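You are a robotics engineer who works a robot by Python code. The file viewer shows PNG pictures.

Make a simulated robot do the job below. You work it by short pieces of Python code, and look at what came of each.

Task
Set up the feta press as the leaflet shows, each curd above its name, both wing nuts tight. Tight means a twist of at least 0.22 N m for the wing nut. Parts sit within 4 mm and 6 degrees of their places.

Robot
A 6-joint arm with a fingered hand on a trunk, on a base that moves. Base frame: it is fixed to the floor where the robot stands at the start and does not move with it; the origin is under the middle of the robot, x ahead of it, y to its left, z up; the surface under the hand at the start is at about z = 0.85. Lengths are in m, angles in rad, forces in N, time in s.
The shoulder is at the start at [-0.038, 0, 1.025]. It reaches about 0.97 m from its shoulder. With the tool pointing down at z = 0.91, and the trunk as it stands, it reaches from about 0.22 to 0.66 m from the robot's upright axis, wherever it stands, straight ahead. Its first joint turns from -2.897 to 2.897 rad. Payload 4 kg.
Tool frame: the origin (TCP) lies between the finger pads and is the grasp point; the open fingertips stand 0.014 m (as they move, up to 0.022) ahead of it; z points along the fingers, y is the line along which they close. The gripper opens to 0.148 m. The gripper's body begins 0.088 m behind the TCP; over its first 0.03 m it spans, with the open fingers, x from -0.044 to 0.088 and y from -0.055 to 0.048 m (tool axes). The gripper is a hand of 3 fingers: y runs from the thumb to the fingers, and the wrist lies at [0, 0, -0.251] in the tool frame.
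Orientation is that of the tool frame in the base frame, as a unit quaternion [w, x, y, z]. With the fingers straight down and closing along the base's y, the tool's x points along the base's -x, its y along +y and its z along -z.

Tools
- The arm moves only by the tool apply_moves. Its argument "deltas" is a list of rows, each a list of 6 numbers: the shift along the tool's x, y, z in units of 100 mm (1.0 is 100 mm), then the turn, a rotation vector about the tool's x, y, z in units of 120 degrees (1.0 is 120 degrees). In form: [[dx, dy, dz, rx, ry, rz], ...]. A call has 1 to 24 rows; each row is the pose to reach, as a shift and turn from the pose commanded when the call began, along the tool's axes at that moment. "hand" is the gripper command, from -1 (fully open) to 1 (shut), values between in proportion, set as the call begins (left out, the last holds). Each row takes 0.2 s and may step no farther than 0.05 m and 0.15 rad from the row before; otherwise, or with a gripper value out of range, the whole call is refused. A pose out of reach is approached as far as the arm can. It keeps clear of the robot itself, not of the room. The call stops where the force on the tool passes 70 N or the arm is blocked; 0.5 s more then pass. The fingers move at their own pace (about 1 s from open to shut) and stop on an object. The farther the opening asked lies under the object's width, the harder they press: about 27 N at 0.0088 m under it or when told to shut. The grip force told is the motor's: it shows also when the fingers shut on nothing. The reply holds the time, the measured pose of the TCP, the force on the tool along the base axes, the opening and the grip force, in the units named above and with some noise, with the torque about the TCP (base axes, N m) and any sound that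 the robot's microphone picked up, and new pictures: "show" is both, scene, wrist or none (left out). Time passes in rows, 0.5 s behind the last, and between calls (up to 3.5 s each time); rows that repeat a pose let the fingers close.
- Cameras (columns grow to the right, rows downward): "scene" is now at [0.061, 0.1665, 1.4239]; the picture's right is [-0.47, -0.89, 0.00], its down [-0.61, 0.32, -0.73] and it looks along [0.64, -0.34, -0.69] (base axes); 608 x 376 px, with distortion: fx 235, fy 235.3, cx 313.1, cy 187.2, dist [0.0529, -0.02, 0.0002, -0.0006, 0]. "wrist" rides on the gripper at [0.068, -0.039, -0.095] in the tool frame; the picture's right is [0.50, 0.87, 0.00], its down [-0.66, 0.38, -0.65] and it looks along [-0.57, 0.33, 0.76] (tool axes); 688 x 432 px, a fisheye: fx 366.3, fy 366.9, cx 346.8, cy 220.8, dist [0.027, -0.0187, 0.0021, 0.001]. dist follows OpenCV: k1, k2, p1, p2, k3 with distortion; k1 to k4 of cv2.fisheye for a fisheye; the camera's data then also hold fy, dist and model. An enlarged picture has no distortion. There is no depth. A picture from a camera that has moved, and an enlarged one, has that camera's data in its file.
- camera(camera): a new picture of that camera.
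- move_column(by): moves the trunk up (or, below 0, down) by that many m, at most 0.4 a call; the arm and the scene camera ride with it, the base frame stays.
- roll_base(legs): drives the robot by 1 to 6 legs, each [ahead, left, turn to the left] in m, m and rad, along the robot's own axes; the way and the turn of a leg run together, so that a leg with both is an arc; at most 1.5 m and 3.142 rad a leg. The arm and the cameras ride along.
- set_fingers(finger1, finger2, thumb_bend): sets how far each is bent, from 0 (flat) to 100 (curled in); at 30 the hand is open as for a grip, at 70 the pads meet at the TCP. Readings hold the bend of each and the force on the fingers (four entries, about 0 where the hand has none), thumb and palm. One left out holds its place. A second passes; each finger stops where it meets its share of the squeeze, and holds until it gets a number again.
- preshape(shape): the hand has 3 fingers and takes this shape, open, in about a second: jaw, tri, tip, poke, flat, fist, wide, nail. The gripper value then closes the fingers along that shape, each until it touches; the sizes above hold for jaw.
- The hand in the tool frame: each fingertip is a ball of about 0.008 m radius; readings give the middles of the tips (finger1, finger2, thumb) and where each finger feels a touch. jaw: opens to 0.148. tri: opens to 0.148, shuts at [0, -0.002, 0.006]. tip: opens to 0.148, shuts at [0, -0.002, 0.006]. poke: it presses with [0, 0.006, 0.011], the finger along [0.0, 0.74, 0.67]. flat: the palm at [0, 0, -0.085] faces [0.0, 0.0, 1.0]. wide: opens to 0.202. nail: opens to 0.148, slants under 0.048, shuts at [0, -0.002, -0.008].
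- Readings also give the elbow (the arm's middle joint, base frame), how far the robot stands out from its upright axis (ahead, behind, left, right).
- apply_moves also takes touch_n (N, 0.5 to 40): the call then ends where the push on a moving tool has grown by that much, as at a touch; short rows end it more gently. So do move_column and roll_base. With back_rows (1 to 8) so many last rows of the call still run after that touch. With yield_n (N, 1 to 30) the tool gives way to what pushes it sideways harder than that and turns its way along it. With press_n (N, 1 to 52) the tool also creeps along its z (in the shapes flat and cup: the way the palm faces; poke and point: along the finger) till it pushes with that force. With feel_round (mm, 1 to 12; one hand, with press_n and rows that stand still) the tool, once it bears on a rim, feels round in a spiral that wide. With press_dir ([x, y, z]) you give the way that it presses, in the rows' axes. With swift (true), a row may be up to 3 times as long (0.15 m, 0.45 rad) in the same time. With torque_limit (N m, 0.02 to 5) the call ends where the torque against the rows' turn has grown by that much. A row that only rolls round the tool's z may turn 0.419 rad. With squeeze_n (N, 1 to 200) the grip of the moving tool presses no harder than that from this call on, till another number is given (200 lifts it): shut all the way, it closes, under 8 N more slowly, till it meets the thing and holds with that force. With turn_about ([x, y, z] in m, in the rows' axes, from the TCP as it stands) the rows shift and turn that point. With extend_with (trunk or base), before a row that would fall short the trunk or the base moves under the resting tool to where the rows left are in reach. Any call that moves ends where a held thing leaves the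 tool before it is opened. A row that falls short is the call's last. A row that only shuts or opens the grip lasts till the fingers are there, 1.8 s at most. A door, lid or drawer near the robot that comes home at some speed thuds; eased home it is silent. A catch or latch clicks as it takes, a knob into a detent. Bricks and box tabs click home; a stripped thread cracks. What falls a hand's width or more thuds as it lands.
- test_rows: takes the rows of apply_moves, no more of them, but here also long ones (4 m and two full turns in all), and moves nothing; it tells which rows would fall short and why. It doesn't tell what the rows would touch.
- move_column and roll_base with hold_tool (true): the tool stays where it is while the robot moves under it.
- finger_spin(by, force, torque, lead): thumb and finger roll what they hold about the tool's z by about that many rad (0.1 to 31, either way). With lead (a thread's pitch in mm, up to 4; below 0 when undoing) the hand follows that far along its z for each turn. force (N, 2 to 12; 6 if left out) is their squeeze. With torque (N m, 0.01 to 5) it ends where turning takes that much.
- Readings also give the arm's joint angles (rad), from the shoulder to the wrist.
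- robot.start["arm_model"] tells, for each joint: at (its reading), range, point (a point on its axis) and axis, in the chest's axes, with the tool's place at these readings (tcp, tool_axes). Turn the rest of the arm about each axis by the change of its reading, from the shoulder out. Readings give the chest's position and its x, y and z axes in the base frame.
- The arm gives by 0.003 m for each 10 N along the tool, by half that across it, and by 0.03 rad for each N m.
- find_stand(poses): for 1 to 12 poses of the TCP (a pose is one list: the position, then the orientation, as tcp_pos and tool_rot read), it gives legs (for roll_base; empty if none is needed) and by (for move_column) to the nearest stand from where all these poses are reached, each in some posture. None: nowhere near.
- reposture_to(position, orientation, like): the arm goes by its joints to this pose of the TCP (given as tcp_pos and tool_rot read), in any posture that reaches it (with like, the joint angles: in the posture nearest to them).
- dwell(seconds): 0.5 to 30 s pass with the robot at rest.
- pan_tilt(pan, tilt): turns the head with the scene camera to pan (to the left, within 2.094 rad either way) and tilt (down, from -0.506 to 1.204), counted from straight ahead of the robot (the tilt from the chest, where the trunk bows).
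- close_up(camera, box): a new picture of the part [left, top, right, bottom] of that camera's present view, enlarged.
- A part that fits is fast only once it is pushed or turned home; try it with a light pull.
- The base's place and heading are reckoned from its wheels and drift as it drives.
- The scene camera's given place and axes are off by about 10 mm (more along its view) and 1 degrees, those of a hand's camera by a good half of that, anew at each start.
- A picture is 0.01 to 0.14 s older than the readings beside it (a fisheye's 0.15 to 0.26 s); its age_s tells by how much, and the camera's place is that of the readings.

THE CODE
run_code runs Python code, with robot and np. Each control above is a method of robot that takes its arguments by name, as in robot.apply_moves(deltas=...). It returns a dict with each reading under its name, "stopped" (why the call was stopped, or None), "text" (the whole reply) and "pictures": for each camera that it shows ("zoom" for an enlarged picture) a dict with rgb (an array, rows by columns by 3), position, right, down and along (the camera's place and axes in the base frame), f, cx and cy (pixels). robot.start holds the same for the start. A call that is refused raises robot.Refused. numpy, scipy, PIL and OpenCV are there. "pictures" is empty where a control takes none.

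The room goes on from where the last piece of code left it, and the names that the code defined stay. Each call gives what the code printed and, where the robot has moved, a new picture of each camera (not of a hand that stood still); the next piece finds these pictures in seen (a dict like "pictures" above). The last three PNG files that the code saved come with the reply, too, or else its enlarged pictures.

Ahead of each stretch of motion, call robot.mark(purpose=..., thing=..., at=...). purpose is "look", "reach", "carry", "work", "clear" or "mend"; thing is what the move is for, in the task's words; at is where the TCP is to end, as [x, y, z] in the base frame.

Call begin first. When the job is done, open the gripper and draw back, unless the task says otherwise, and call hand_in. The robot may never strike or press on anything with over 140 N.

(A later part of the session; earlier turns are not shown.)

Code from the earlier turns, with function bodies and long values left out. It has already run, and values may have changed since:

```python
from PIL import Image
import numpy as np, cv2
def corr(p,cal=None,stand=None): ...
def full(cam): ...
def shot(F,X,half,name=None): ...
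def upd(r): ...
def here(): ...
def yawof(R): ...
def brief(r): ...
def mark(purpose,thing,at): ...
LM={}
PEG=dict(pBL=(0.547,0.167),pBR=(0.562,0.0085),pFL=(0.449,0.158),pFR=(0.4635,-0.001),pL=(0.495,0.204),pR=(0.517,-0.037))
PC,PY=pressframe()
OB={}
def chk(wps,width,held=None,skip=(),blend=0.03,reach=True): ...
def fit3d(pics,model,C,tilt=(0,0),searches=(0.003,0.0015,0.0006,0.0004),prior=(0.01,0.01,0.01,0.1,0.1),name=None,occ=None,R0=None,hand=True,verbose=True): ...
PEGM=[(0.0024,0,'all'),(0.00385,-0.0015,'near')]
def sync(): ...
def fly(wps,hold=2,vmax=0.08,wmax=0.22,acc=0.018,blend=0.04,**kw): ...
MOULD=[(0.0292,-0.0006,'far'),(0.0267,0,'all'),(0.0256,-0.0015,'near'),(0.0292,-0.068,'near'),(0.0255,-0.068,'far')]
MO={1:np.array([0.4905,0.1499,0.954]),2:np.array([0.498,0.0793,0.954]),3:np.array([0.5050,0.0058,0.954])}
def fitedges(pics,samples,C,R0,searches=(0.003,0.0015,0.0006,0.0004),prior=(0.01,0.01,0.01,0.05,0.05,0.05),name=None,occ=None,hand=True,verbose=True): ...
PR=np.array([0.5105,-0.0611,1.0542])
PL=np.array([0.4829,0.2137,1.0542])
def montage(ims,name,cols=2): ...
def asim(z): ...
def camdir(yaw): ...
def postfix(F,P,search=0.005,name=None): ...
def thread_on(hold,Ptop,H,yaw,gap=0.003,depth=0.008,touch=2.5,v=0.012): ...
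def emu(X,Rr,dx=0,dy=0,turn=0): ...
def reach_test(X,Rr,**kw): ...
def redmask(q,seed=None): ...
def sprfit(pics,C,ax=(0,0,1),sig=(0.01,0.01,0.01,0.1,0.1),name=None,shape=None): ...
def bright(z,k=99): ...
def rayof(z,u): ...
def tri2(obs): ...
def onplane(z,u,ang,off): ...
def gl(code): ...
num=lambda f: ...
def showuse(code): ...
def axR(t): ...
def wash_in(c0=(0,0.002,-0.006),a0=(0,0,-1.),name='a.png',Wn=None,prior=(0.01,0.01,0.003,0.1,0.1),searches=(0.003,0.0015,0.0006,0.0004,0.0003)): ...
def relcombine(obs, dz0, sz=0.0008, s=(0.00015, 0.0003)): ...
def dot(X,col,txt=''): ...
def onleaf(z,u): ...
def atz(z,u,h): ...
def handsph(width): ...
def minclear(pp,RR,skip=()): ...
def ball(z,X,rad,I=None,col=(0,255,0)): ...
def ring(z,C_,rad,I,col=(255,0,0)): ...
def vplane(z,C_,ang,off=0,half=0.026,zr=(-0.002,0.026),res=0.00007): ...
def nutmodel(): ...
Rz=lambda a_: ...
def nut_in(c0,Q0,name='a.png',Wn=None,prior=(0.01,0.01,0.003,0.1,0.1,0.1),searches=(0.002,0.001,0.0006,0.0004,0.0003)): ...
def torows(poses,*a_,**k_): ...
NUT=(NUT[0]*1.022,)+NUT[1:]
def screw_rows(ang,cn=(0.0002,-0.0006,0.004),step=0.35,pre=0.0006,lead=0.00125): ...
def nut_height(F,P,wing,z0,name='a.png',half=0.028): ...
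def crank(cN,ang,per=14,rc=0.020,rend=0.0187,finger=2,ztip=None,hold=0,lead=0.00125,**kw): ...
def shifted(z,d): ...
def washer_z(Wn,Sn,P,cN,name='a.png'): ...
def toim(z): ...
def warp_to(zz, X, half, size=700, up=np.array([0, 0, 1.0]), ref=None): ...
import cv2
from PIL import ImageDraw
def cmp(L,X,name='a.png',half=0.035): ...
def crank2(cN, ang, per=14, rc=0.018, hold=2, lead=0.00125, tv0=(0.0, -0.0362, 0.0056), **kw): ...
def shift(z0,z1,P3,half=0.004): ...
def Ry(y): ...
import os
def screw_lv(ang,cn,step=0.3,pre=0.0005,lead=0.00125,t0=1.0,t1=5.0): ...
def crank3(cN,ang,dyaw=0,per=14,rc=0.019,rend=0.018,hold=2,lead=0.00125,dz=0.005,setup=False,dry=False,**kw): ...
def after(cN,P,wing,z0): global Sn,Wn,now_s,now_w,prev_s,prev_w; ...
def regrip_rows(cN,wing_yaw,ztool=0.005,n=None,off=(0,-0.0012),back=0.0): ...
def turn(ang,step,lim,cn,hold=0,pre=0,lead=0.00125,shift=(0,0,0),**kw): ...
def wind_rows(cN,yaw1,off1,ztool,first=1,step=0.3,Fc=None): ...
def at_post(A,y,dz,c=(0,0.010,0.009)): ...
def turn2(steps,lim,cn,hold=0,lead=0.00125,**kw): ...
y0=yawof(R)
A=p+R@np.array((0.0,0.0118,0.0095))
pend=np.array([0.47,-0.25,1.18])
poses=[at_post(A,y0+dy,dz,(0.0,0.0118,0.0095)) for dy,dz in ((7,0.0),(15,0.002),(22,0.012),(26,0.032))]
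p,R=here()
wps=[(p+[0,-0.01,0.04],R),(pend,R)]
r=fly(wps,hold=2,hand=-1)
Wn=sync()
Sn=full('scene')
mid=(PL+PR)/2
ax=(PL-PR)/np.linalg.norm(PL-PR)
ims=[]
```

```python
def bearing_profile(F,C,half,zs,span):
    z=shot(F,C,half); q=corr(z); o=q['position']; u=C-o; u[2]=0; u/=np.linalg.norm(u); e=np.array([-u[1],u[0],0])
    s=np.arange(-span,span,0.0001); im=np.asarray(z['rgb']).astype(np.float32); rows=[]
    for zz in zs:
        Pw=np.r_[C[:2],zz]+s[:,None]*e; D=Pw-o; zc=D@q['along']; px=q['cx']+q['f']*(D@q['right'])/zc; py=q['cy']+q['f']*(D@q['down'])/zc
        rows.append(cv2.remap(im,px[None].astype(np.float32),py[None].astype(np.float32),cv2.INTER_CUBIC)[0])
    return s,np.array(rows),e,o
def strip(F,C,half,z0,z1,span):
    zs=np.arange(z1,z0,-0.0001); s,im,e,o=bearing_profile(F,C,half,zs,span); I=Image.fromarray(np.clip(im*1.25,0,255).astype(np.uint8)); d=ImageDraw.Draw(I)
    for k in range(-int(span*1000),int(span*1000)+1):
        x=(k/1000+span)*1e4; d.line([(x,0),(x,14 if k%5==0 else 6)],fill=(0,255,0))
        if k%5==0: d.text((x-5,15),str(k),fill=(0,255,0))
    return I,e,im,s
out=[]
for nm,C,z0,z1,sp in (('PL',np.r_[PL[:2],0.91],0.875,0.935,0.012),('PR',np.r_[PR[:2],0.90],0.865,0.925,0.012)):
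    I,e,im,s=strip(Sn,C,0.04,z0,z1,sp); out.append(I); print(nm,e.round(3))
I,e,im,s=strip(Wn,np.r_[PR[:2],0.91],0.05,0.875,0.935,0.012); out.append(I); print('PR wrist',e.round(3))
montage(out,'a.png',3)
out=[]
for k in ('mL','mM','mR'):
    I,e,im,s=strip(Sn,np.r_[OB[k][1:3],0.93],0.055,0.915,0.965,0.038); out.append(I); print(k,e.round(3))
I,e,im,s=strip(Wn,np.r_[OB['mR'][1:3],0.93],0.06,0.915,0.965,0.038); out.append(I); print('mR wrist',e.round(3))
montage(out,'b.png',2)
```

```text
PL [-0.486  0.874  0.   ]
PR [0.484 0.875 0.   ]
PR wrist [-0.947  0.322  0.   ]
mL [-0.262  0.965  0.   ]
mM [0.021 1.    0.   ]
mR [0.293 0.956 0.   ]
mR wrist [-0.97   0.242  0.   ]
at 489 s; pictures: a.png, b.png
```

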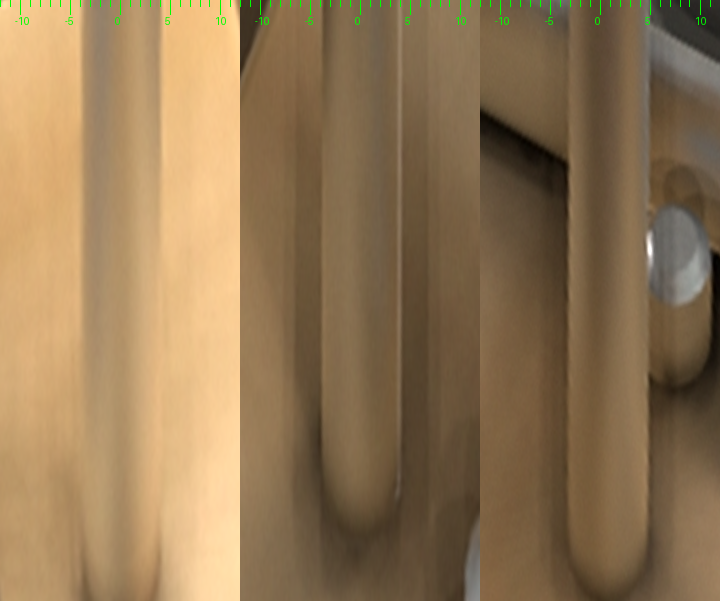

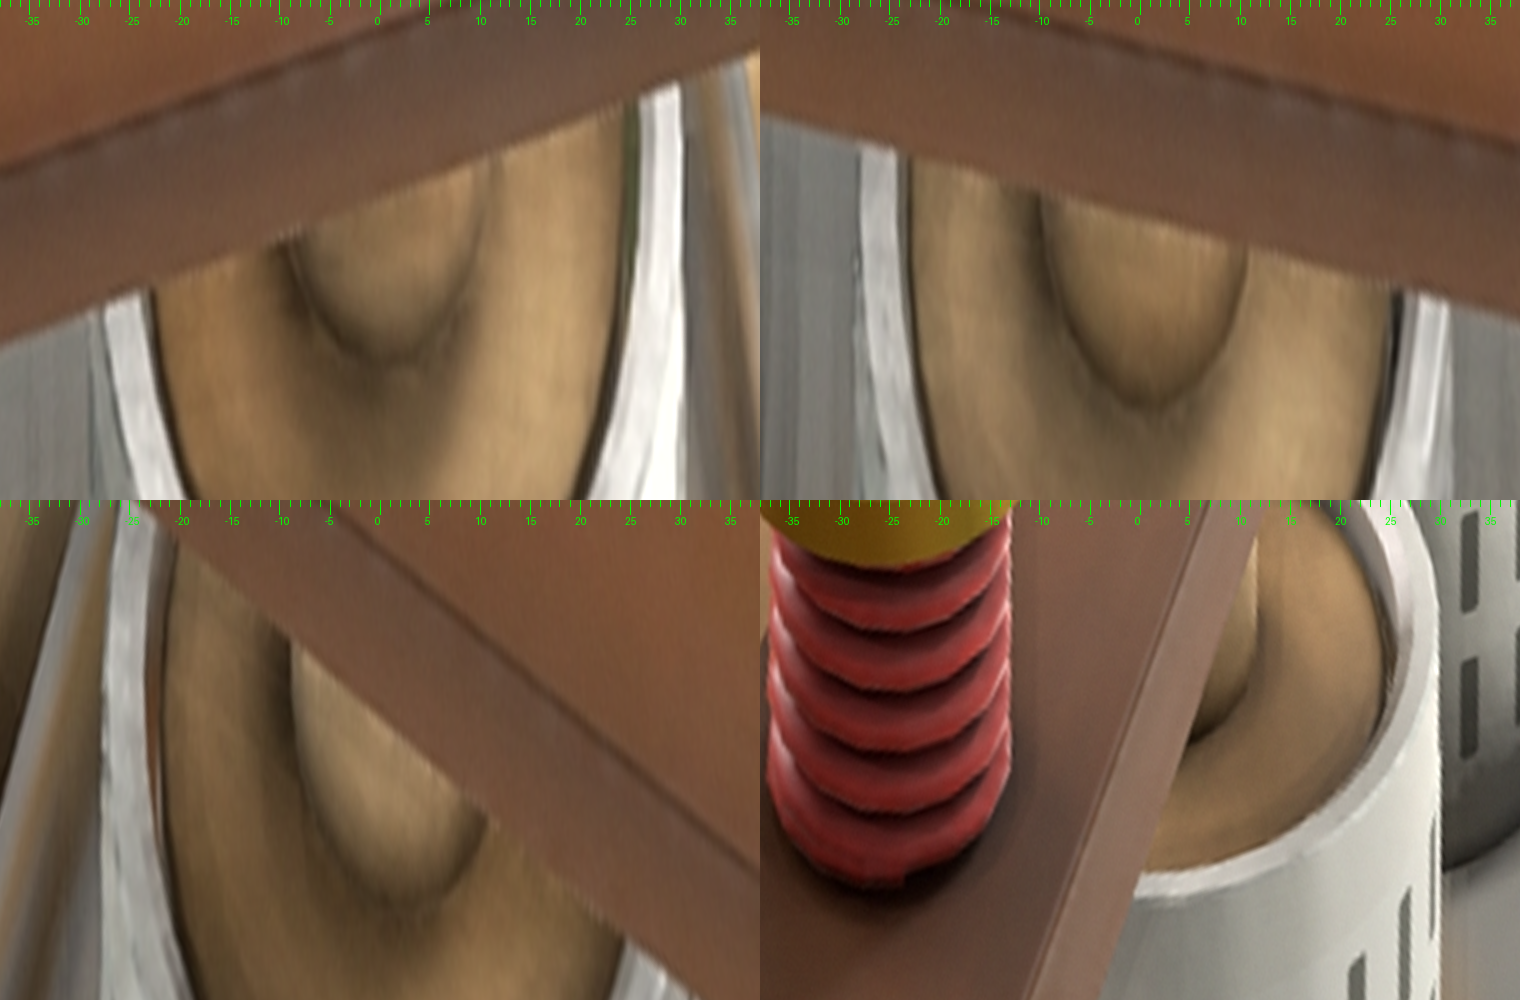

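```python
import types
names=[k for k in globals() if not k.startswith('_')]
for k in names:
    v=globals()[k]
    if isinstance(v,np.ndarray) and v.size<=12 and v.dtype.kind=='f': print(k,np.round(v,4).tolist(),end=' | ')
print()
print([k for k in names if isinstance(globals()[k],types.FunctionType)])
print([k for k in names if isinstance(globals()[k],dict)])
print(sorted(os.listdir('.'))[:40], len(os.listdir('.')))
```

```text
.1521, 0.9758, 0.0245]] | dY [-0.0013, 0.0001, 0.0014] | BC [0.7637, -0.2003, 0.8664] | bu [0.2754, -0.0064, 0.0] | pg [0.7639, -0.1918, 0.867] | RB [[0.9997, 0.0234, 0.0], [-0.0234, 0.9997, -0.0], [-0.0, 0.0, 1.0]] | Cb [0.7644, -0.2005, 0.866] | Rb_ [[0.9997, 0.024, 0.0001], [-0.024, 0.9997, -0.0], [-0.0001, 0.0, 1.0]] | Cb2 [0.7629, -0.2016, 0.8657] | Rb2 [[0.9997, 0.0241, 0.0058], [-0.0241, 0.9997, 0.0018], [-0.0058, -0.0019, 1.0]] | PM [0.4967, 0.0763, 1.0542] | Re [[0.53, -0.848, -0.0047], [-0.8477, -0.5296, -0.0292], [0.0223, 0.0195, -0.9996]] | nb [0.995, 0.1002, 0.0] | C0 [0.5047, -0.0523, 1.0766] | R0 [[0.0999, 0.995, 0.0], [-0.995, 0.0999, 0.0], [0.0, -0.0, 1.0]] | ex [0.4893, -0.8721, 0.0] | Cw [0.7792, -0.2, 0.8562] | Rw [[0.111, 0.9938, -0.0096], [-0.9938, 0.1109, -0.0006], [0.0005, 0.0096, 1.0]] | Cc [0.4976, 0.0759, 1.0581] | Cs [0.5211, 0.0801, 1.0812] | Rs [[0.4511, -0.8925, -0.0], [0.8925, 0.4511, -0.0], [0.0, -0.0, 1.0]] | C_ [0.7398, -0.5338, 0.8991] | R_ [[0.0937, 0.9914, -0.091], [-0.9919, 0.0851, -0.0941], [-0.0855, 0.0991, 0.9914]] | HR [0.5105, -0.0611, 1.046] | HL [0.4848, 0.213, 1.0702] | Rn [[0.996, 0.0868, 0.0218], [-0.0862, 0.9959, -0.0259], [-0.0239, 0.0239, 0.9994]] | pn [0.5064, 0.0776, 1.0741] | B_ [0.5913, -0.5175, 0.8989] | C1 [0.4967, 0.0762, 0.9992] | R1 [[0.1001, 0.9948, 0.0161], [-0.995, 0.1001, 0.0064],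 [0.0048, -0.0166, 0.9999]] | R2 [[0.1029, 0.9947, -0.0002], [-0.9947, 0.1029, -0.0088], [-0.0088, 0.0012, 1.0]] | C3 [0.4983, 0.0727, 1.0565] | R3 [[0.7511, 0.6592, 0.0366], [-0.6589, 0.7519, -0.0217], [-0.0418, -0.0078, 0.9991]] | u [0.8721, 0.4893, 0.0] | Rn_ [[0.0941, 0.9932, -0.068], [-0.9918, 0.0875, -0.0934], [-0.0868, 0.0762, 0.9933]] | pa [0.5077, -0.0635, 1.0737] | SP1 [0.398, -0.7294, 0.8795] | c1 [0.3876, -0.819, 0.8793] | a1 [0.0, 0.0, 1.0] | c2 [0.5604, -0.7552, 0.863] | a2 [0.0, 0.0, 1.0] | SP2 [0.388, -0.8185, 0.88] | aa [0.0189, -0.0048, 0.9998] | bx [0.2167, -0.191, 0.0] | as_ [-0.007, -0.0135, 0.9999] | am [0.0033, -0.0082, 1.0] | bot [0.4881, 0.1847, 1.074] | Pt [0.5106, -0.0609, 1.0565] | Pp [0.4823, 0.2148, 1.0542] | W1 [0.9517, -0.2072, 0.8557] | A_ [0.5849, -0.5816, 0.8782] | ex_ [0.1485, -0.0163, 0.0002] | c_ [0.5172, -0.0177, 1.2482] | cw [0.7791, -0.2085, 0.8553] | aw [-0.0, -0.0, 1.0] | tgt [0.7794, -0.2092, 0.8595] | Wc [0.5182, -0.0639, 1.2792] | el [0.2565, -0.146, 1.4934] | fa [0.9542, 0.2992, 0.0] | side [-0.2992, 0.9542, 0.0] | eu [0.0016, -1.0, 0.0] | ev [0.4978, 0.0008, 0.8673] | nl [-0.8673, -0.0013, 0.4978] | G0 [0.8395, -0.151, 0.9058] | G1 [0.837, -0.084, 0.9328] | G2 [0.9963, -0.1545, 0.9058] | G3 [0.9886, -0.0882, 0.9328] | Rd [[0.8811, 0.4412, -0.1703], [0.426, -0.8968, -0.1193], [-0.2054, 0.0325, -0.9781]] | c1w [0.9501, -0.2068, 0.8561] | c1s [0.8875, -0.2082, 0.8562] | tip1 [0.0977, 0.0554, -0.0135] | Xt [0.4803, 0.191, 1.0549] | Wt [0.887, -0.2082, 0.8562] | End [0.775, -0.2, 0.8562] | RR [[0.9167, 0.3844, -0.1094], [0.352, -0.9061, -0.2346], [-0.1893, 0.1765, -0.9659]] | ph [0.5046, -0.0521, 1.0815] | dxy [0.0012, -0.0007, 0.0] | dv [-0.1124, 0.0088, 0.0] | X0 [0.8881, -0.2078, 0.8562] | NR [0.565, -0.755, 0.8625] | NRb [0.5592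, -0.755, 0.8505] | NL [0.599, 0.343, 0.8625] | up_ [0.4902, 0.2177, 1.0899] | cn [0.0002, 0.011, 0.0095] | cn2 [0.5994, 0.3453, 0.8628] | SN [[0.0, 0.0, 0.006, 0.009], [0.014, 0.0, 0.0, 0.009], [-0.014, 0.0, 0.0, 0.009]] | cwv [0.4827, 0.2136, 1.0352] | cww [0.4818, 0.2131, 1.0363] | cN [0.4816, 0.2138, 1.0476] | AX [0.4818, 0.2132, 0.0] | tdir [0.1792, 0.9838, 0.0] | Rv [[0.9838, -0.1792, 0.0], [-0.1792, -0.9838, 0.0], [0.0, 0.0, -1.0]] | cN2 [0.4826, 0.2138, 1.0469] | tv [0.499, 0.2234, 1.0516] | P3 [0.4655, 0.2426, 1.0245] | cL [0.4826, 0.2138, 1.0469] | N2 [0.5605, -0.7553, 0.8627] | Rr2 [[0.2281, -0.9736, 0.0], [0.9736, 0.2281, -0.0], [0.0, 0.0, 1.0]] | Rg [[0.2504, 0.9681, 0.0], [0.9681, -0.2504, 0.0], [0.0, 0.0, -1.0]] | tg [0.5616, -0.7556, 0.8659] | Q0 [[0.9997, -0.0242, -0.0004], [-0.0242, -0.9997, -0.0028], [-0.0003, 0.0028, -1.0]] | cc [0.5083, -0.0594, 1.0481] | Xh [0.5052, -0.0526, 1.0764] | Rh [[0.0349, -0.9994, 0.0], [-0.9994, -0.0349, 0.0], [0.0, 0.0, -1.0]] | Q [[0.9799, 0.1937, -0.0475], [0.1952, -0.9804, 0.0275], [-0.0412, -0.0362, -0.9985]] | cS [0.5056, -0.0502, 1.0777] | RS [[-0.0461, 0.9975, 0.0544], [-0.9959, -0.0502, 0.0758], [0.0783, -0.0507, 0.9956]] | ww [0.51, -0.0594, 1.036] | ws [0.5117, -0.0613, 1.036] | ww2 [0.5106, -0.0603, 1.0387] | ax2 [-0.0, 0.0, 1.0] | c3 [0.5096, -0.0598, 1.051] | cS2 [0.5056, -0.0502, 1.0777] | RS2 [[-0.0512, 0.9973, 0.0526], [-0.9963, -0.0547, 0.0667], [0.0694, -0.049, 0.9964]] | up [0.0534, 0.0714, 0.996] | Qh [[0.9942, 0.0811, -0.0706], [0.0773, -0.9955, -0.0548], [-0.0747, 0.049, -0.996]] | cR [0.5101, -0.0608, 1.05] | TV [0.0, -0.0362, 0.0056] | cR2 [0.5106, -0.0601, 1.0488] | w2 [0.5094, -0.0613, 1.0371] | cg [0.5086, -0.0591, 1.0476] | cR3 [0.5089, -0.0588, 1.0471] | cRa [0.5092, -0.0601, 1.0474] | cRb [0.5091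, -0.0599, 1.0473] | AL [0.4824, 0.2137, 1.0469] | cL3 [0.4818, 0.2147, 1.047] | cL4 [0.4812, 0.214, 1.0469] | cL5 [0.481, 0.2141, 1.0468] | AR [0.5095, -0.0603, 1.0473] | cR4 [0.5096, -0.0603, 1.047] | pend [0.47, -0.25, 1.18] | mid [0.4967, 0.0763, 1.0542] | a_ [-0.0, 0.0, 1.0] | P [0.5105, -0.0611, 1.0542] | e [-0.9704, 0.2415, 0.0] | 
['save', 'camR', 'KK', 'ray', 'hit', 'proj', 'ortho', 'Rdown', 'quat', 'Rq', 'fk_chest', 'zoom', 'state', 'circ', 'overlay', 'least_squares', 'Dmat', 'corr', 'tag', 'full', 'shot', 'patch', 'fitcircle', 'sheet', 'tri', 'pray', 'slim', 'addobs', 'upd', 'w2b', 'here', 'yawof', 'RD', 'plan', 'torows', 'brief', 'go', 'test', 'grip', 'hv', 'mark', 'tipsw', 'rect', 'leafframe', 'nomRo', 'obsray', 'ba', 'leafimg', 'leafX', 'leafmatch', 'seeLM', 'prune', 'multi', 'tagS', 'guess', 'fitin', 'rrect', 'height', 'tiles', 'click', 'pressframe', 'Rz', 'toolpose', 'tray_', 'sync', 'trayTarget', 'down', 'toolray', 'fingerpt', 'handsph', 'sdist', 'clear', 'chk', 'pf', 'handworld', 'axR', 'fit3d', 'intool', 'poseFor', 'relfix', 'shiftpose', 'ease_off', 'settle_on', 'planv', 'fly', 'register', 'scan', 'inhand', 'shifted', 'vplane', 'mouldseen', 'upR', 'heldsph', 'dropPose', 'carry_follower', 'set_follower', 'reach_follower', 'grab_follower', 'fitedges', 'barmodel', 'barfit', 'barpose', 'barsph', 'circ_at', 'holes_to_pose', 'ovl', 'montage', 'rg', 'bar_at', 'lerp', 'barlook', 'asim', 'sprpts', 'pproj', 'redmask', 'sprfit', 'spr_in', 'camdir', 'postfix', 'thread_on', 'emu', 'reach_test', 'bright', 'rayof', 'tri2', 'onplane', 'gl', 'num', 'showuse', 'wash_in', 'relcombine', 'dot', 'onleaf', 'atz', 'minclear', 'ball', 'ring', 'nutmodel', 'nut_in', 'screw_rows', 'nut_height', 'crank', 'washer_z', 'toim', 'warp_to', 'cmp', 'crank2', 'shift', 'Ry', 'screw_lv', 'crank3',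 'after', 'regrip_rows', 'turn', 'wind_rows', 'at_post', 'turn2', 'bearing_profile', 'strip']
['seen', 'r', 'P0', 'S1', 'z', 'AM', 'Z', 'S2', 'last', 'Z2', 'st', 'CAL', 'STAND', 'CUR', 'pairs', 'a', 'b', 'VIEW', 'LZ', 'sc', 'wr', 'RES', 'r_', 'f', 'ST', 'W3', 'S3', 'fs', 'Ls', 'LM', 'PLANE', 'VD', 'o3', 'T3', 'W0', 'S0', 'man', 'W4', 'S4', 'F4', 'T4', 'TS4', 'L4', 'S5', 'W5', 'Ha', 'Hb', 'ZFIX', 'S6', 'PB', 'PEG', 'PF', 'pts', 'T', 'W7', 'S7', 'Wp', 'fw', 'W8', 'S8', 'G', 'o8', 'W8b', 'o8b', 'LOOSE', 'Wn', 'W9', 'S9', 'OB', 'TP', 'pz', 'pw', 'NW1', 'p_', 'WR1', 'ZM3', 'ZM2', 'ZM1', 'NW2', 'ZPL', 'MATS', 'ZSP', 'Wfix', 'pm', 'ZC1', 'TS', 'ZC2', 'ZWA', 'ZC3', 'ZC2s', 'ZB', 'MO', 'CU', 'FO', 'pz2', 'Sn', 'ZP0', 'M_', 'zz', 'z2', 'zn', 'NW3', 'zs', 'NW4', 'NW5', 'kw', 'zr', 'zs_', 'WN2', 'zwa', 'zo', 'f1', 'f2', 'old', 'used', 'fs_', 'byfile', 'Z1s', 'Z1w', 'zwr', 'gs', 'gw', 'g2', 'CH', 'zh', 'w1w', 'w1s', 'ztip', 'sv', 'zl2', 'zb', 'now_s', 'now_w', 'prev_s', 'prev_w', 'zW', 'zS', 'zw_', 'zS2', 'sL', 'sR0', 'sL0', 'fpost', 'fp']
['.link', '.mark', '.new', '.shown', 'a.png', 'b.png', 'c.png', 'cD.png', 'cW.png', 'lib1.py', 'lib2.py', 'lib3.py', 'now.json', 'pics', 'printed.txt', 's.png', 'w.png'] 17
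at 489 s; pictures: none, as the robot has not moved
```

```python
def short(v,d=0):
    if isinstance(v,dict):
        if 'rgb' in v: return '<pic %s>'%(np.asarray(v['rgb']).shape,)
        return {k:short(x,d+1) for k,x in list(v.items())[:14]} if d<2 else '{...}'
    if isinstance(v,np.ndarray): return np.round(v,4).tolist() if v.size<=12 else '<arr %s>'%(v.shape,)
    if isinstance(v,(list,tuple)): return [short(x,d+1) for x in v[:8]]
    return round(v,4) if isinstance(v,float) else v
for k in ('PB','PEG','PF','TP','MATS','MO','CU','FO','ZPL','ZM1','ZM2','ZM3','ZFIX','LZ'): print(k,short(globals()[k]))
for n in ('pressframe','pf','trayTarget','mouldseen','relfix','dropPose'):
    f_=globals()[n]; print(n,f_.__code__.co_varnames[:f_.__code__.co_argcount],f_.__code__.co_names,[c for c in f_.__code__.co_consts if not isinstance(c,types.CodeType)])
```

```text
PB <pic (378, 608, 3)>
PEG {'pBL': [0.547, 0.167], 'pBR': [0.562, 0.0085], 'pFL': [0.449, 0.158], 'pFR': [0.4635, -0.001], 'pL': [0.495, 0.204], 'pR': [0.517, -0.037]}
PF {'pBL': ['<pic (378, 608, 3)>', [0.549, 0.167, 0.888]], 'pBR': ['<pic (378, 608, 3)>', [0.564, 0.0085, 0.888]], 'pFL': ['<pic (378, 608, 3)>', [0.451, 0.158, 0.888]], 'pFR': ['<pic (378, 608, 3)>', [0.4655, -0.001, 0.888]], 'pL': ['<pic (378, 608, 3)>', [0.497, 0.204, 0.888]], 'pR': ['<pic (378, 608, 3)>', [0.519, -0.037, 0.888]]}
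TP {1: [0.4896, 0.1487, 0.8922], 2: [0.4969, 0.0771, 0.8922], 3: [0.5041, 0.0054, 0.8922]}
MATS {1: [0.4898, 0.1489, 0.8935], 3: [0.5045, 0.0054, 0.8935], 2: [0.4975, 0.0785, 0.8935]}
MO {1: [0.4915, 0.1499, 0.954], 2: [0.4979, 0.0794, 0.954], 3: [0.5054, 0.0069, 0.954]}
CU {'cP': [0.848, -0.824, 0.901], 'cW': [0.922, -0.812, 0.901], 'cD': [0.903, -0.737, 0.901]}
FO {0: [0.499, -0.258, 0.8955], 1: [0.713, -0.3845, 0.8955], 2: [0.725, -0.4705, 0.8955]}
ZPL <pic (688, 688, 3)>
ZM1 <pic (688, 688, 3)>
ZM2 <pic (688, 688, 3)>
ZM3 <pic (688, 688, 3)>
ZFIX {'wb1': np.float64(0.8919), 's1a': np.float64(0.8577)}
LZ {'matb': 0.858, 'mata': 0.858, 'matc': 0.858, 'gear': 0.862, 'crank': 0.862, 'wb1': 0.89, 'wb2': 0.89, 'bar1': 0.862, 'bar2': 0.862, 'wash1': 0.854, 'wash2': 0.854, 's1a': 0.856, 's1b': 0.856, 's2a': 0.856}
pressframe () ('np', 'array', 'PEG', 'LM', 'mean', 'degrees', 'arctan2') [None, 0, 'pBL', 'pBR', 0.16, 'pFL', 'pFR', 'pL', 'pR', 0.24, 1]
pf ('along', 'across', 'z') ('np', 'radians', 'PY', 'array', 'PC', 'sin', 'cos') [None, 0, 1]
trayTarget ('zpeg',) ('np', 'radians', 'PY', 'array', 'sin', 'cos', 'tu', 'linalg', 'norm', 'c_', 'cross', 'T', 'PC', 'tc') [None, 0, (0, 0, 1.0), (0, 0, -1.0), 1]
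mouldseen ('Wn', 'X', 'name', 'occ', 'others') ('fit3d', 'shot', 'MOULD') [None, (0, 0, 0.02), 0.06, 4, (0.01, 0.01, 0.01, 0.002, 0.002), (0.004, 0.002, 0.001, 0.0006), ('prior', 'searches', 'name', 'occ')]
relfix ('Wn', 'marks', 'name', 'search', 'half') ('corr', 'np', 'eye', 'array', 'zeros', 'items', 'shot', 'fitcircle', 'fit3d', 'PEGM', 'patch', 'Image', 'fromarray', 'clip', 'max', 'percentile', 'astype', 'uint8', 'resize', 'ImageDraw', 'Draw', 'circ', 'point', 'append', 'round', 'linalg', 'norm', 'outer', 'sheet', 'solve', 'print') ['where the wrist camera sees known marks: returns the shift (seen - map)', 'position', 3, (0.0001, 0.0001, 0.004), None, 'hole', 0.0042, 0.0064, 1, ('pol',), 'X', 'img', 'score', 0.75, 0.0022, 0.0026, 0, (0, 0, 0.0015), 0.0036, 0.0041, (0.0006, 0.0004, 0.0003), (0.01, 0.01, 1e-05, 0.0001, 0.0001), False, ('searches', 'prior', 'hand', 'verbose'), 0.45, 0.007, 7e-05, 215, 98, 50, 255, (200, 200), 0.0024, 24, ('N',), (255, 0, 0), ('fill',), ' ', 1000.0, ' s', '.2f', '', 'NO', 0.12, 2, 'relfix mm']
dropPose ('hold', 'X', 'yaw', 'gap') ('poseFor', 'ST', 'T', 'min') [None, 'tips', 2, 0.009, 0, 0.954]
at 489 s; pictures: none, as the robot has not moved
```

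```python
print(MOULD,PEGM,PC,PY,{k:short(LM[k]) for k in LM if k.startswith('p')})
ims=[]; R_={}
for cam,F in (('S',Sn),('W',Wn)):
    for k in ('pL','pFL','pFR','pR'):
        C=np.array(LM[k],float) if k in LM else np.r_[PEG[k],0.888]
        try:
            z=shot(F,C,0.012)
            c,_=fit3d([z],PEGM,C,searches=(0.002,0.0012,0.0008,0.0005,0.0004),prior=(0.01,0.01,1e-5,1e-4,1e-4),name='t.png',hand=False,verbose=False)
            R_[cam,k]=c; print(cam,k,((c-C)*1e3).round(2)); I=Image.open('t.png').copy(); w_,h_=I.size; s_=min(w_,h_); ims.append(I.crop(((w_-s_)//2,(h_-s_)//2,(w_+s_)//2,(h_+s_)//2)).resize((340,340)))
        except Exception as e_: print(cam,k,e_)
montage(ims,'a.png',4); os.remove('t.png')
```

```text
[(0.0292, -0.0006, 'far'), (0.0267, 0, 'all'), (0.0256, -0.0015, 'near'), (0.0292, -0.068, 'near'), (0.0255, -0.068, 'far')] [(0.0024, 0, 'all'), (0.00385, -0.0015, 'near')] [0.49761942 0.07674566 0.88776107] 5.723308278991329 {'pBL': [0.5387, 0.1612, 0.8877], 'pBR': [0.5547, 0.0018, 0.8877], 'pFL': [0.4406, 0.1518, 0.8878], 'pFR': [0.4565, -0.0079, 0.8878], 'pL': [0.4855, 0.1976, 0.8878], 'pR': [0.5097, -0.0439, 0.8878]}
S pL [-0.79 -0.15  0.  ]
S pFL [ 0.03 -0.41  0.  ]
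S pFR [-0.03 -0.36  0.  ]
S pR [-0.52 -0.49  0.  ]
W pL [2.34 0.21 0.  ]
W pFL [-1.02  0.95  0.  ]
W pFR [-0.82  1.89  0.  ]
W pR [-1.18  1.73  0.  ]
at 489 s; pictures: a.png
```

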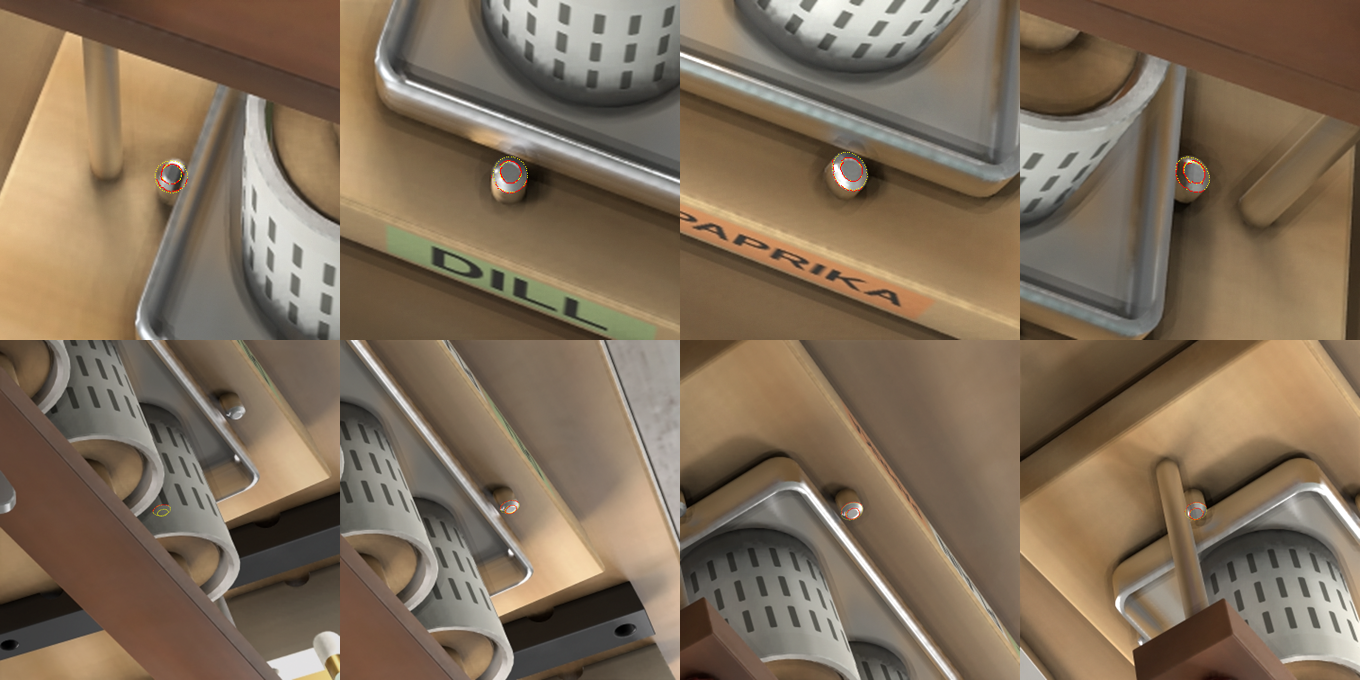

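```python
ims=[]; al=np.array([-np.sin(np.radians(PY)),np.cos(np.radians(PY))]); ac=np.array([al[1],-al[0]])
offS=np.mean([R_['S',k]-np.array(LM[k]) for k in ('pL','pFL','pFR','pR')],0); offW=np.mean([R_['W',k]-np.array(LM[k]) for k in ('pFL','pFR','pR')],0)
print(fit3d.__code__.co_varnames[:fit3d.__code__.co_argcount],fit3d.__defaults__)
for cam,F,off in (('S',Sn,offS),('W',Wn,offW)):
    for i,a0 in ((1,0.072),(2,0.0),(3,-0.072)):
        C=np.array(MO[i])+off; z=shot(F,C-[0,0,0.03],0.055)
        o=corr(z)['position']
        for nm,model in (('rim',[(0.0292,-0.0006,'far'),(0.0267,0,'all'),(0.0256,-0.0015,'near')]),('foot',[(0.0292,-0.068,'near')])):
            if cam=='W' and nm=='foot' and i!=3: continue
            c,_=fit3d([z],model,C,searches=(0.0012,0.0008,0.0006,0.0005),prior=(0.01,0.01,1e-5,1e-4,1e-4),name='t.png',hand=False,verbose=False)
            d=(c-off-PC)[:2]; print(cam,i,nm,'along',round((d@al-a0)*1e3,2),'across',round(d@ac*1e3,2))
            I=Image.open('t.png').copy(); w_,h_=I.size; s_=min(w_,h_); ims.append(I.crop(((w_-s_)//2,(h_-s_)//2,(w_+s_)//2,(h_+s_)//2)).resize((450,450)))
montage(ims,'a.png',4); os.remove('t.png')
```

```text
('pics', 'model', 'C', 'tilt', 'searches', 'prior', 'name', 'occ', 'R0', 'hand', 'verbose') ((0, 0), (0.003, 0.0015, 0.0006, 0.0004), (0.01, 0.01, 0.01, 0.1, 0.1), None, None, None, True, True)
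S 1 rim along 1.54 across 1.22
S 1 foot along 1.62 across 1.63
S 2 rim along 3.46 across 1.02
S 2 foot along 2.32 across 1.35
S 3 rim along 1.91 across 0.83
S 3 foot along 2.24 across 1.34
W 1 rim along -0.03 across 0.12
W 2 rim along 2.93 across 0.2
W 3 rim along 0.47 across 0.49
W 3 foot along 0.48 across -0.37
at 489 s; pictures: a.png
```

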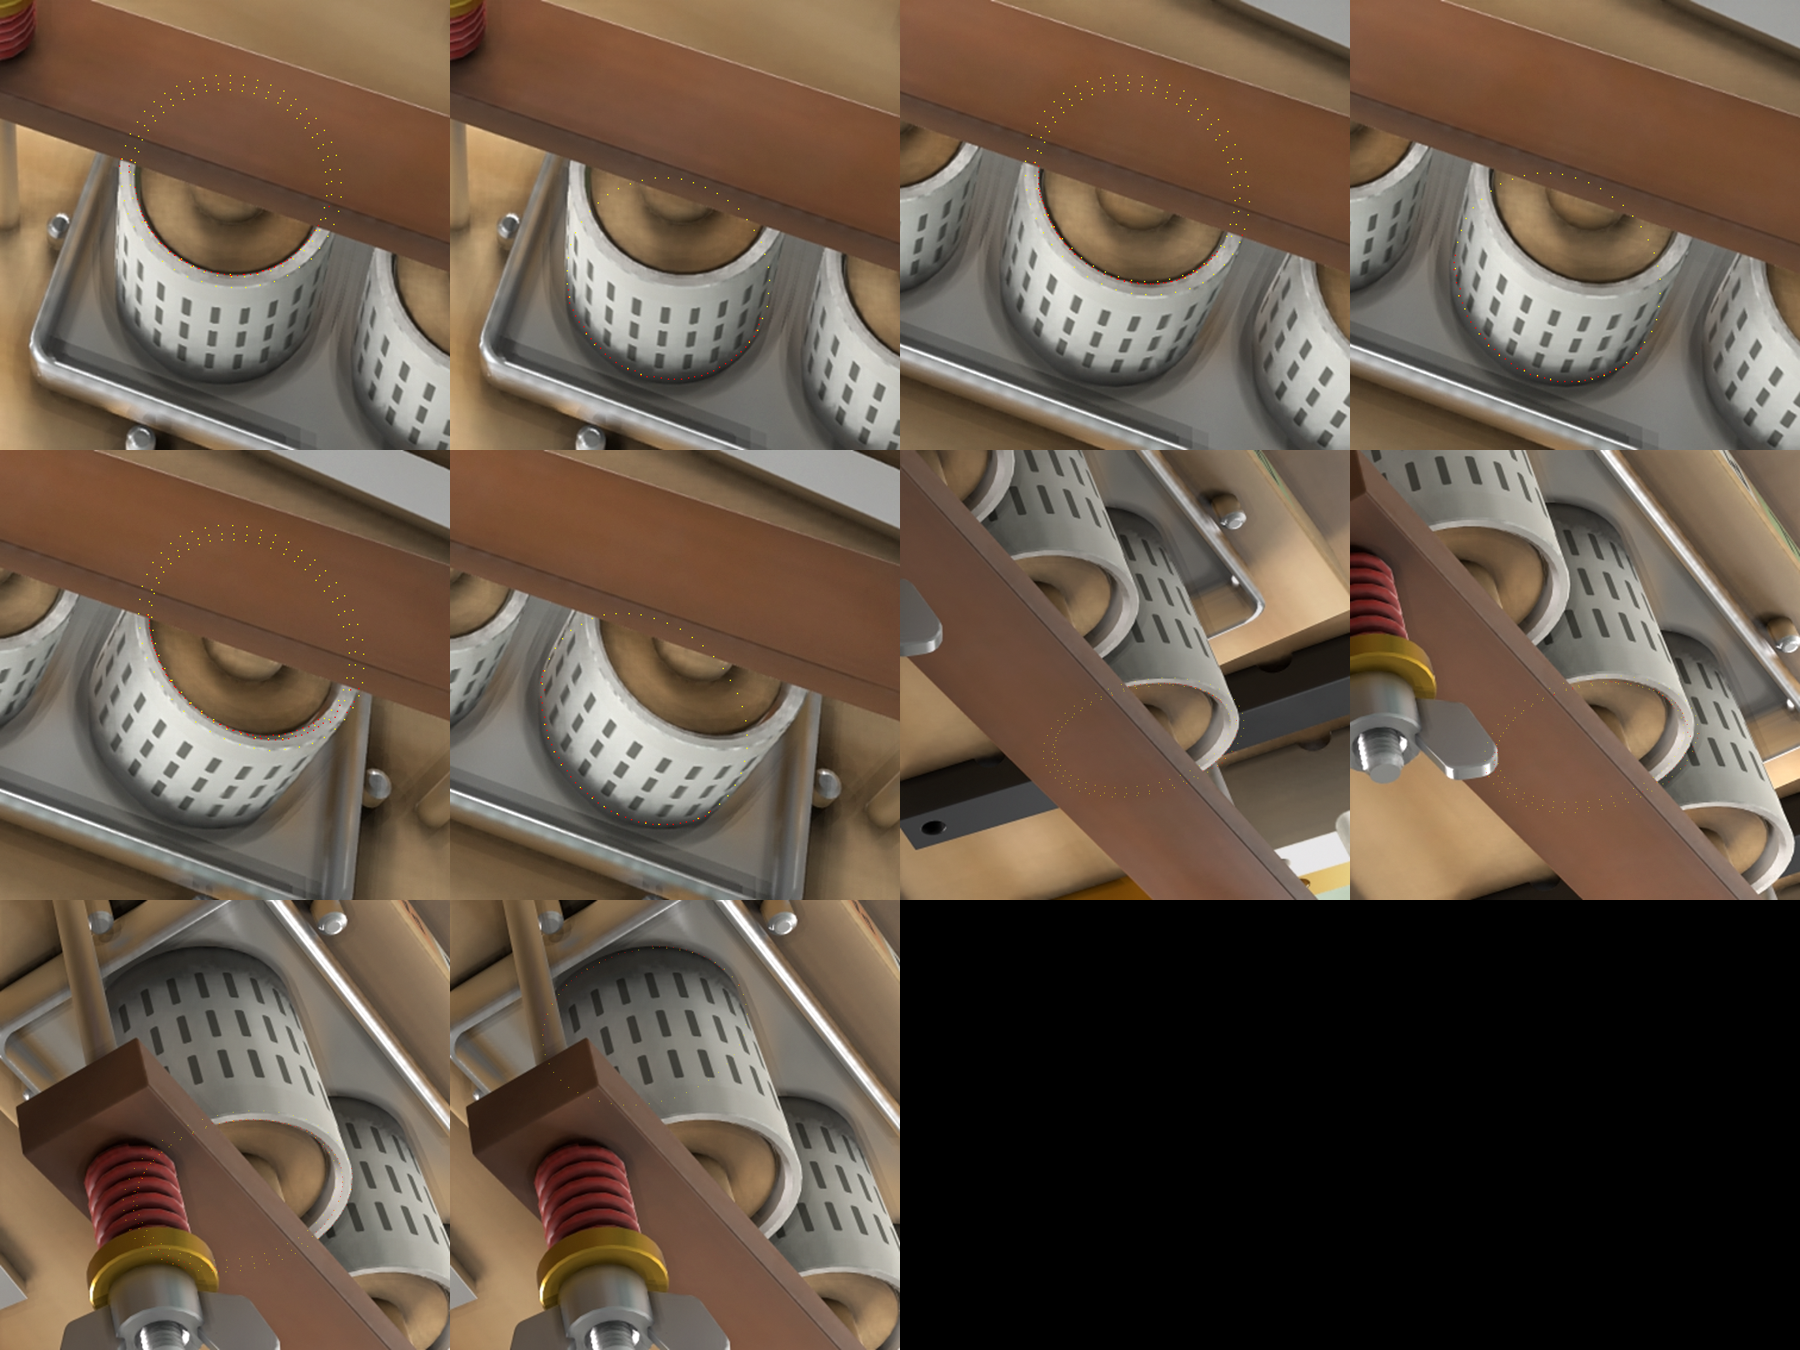

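Request:
hand_in()

```text
Handed in.
```

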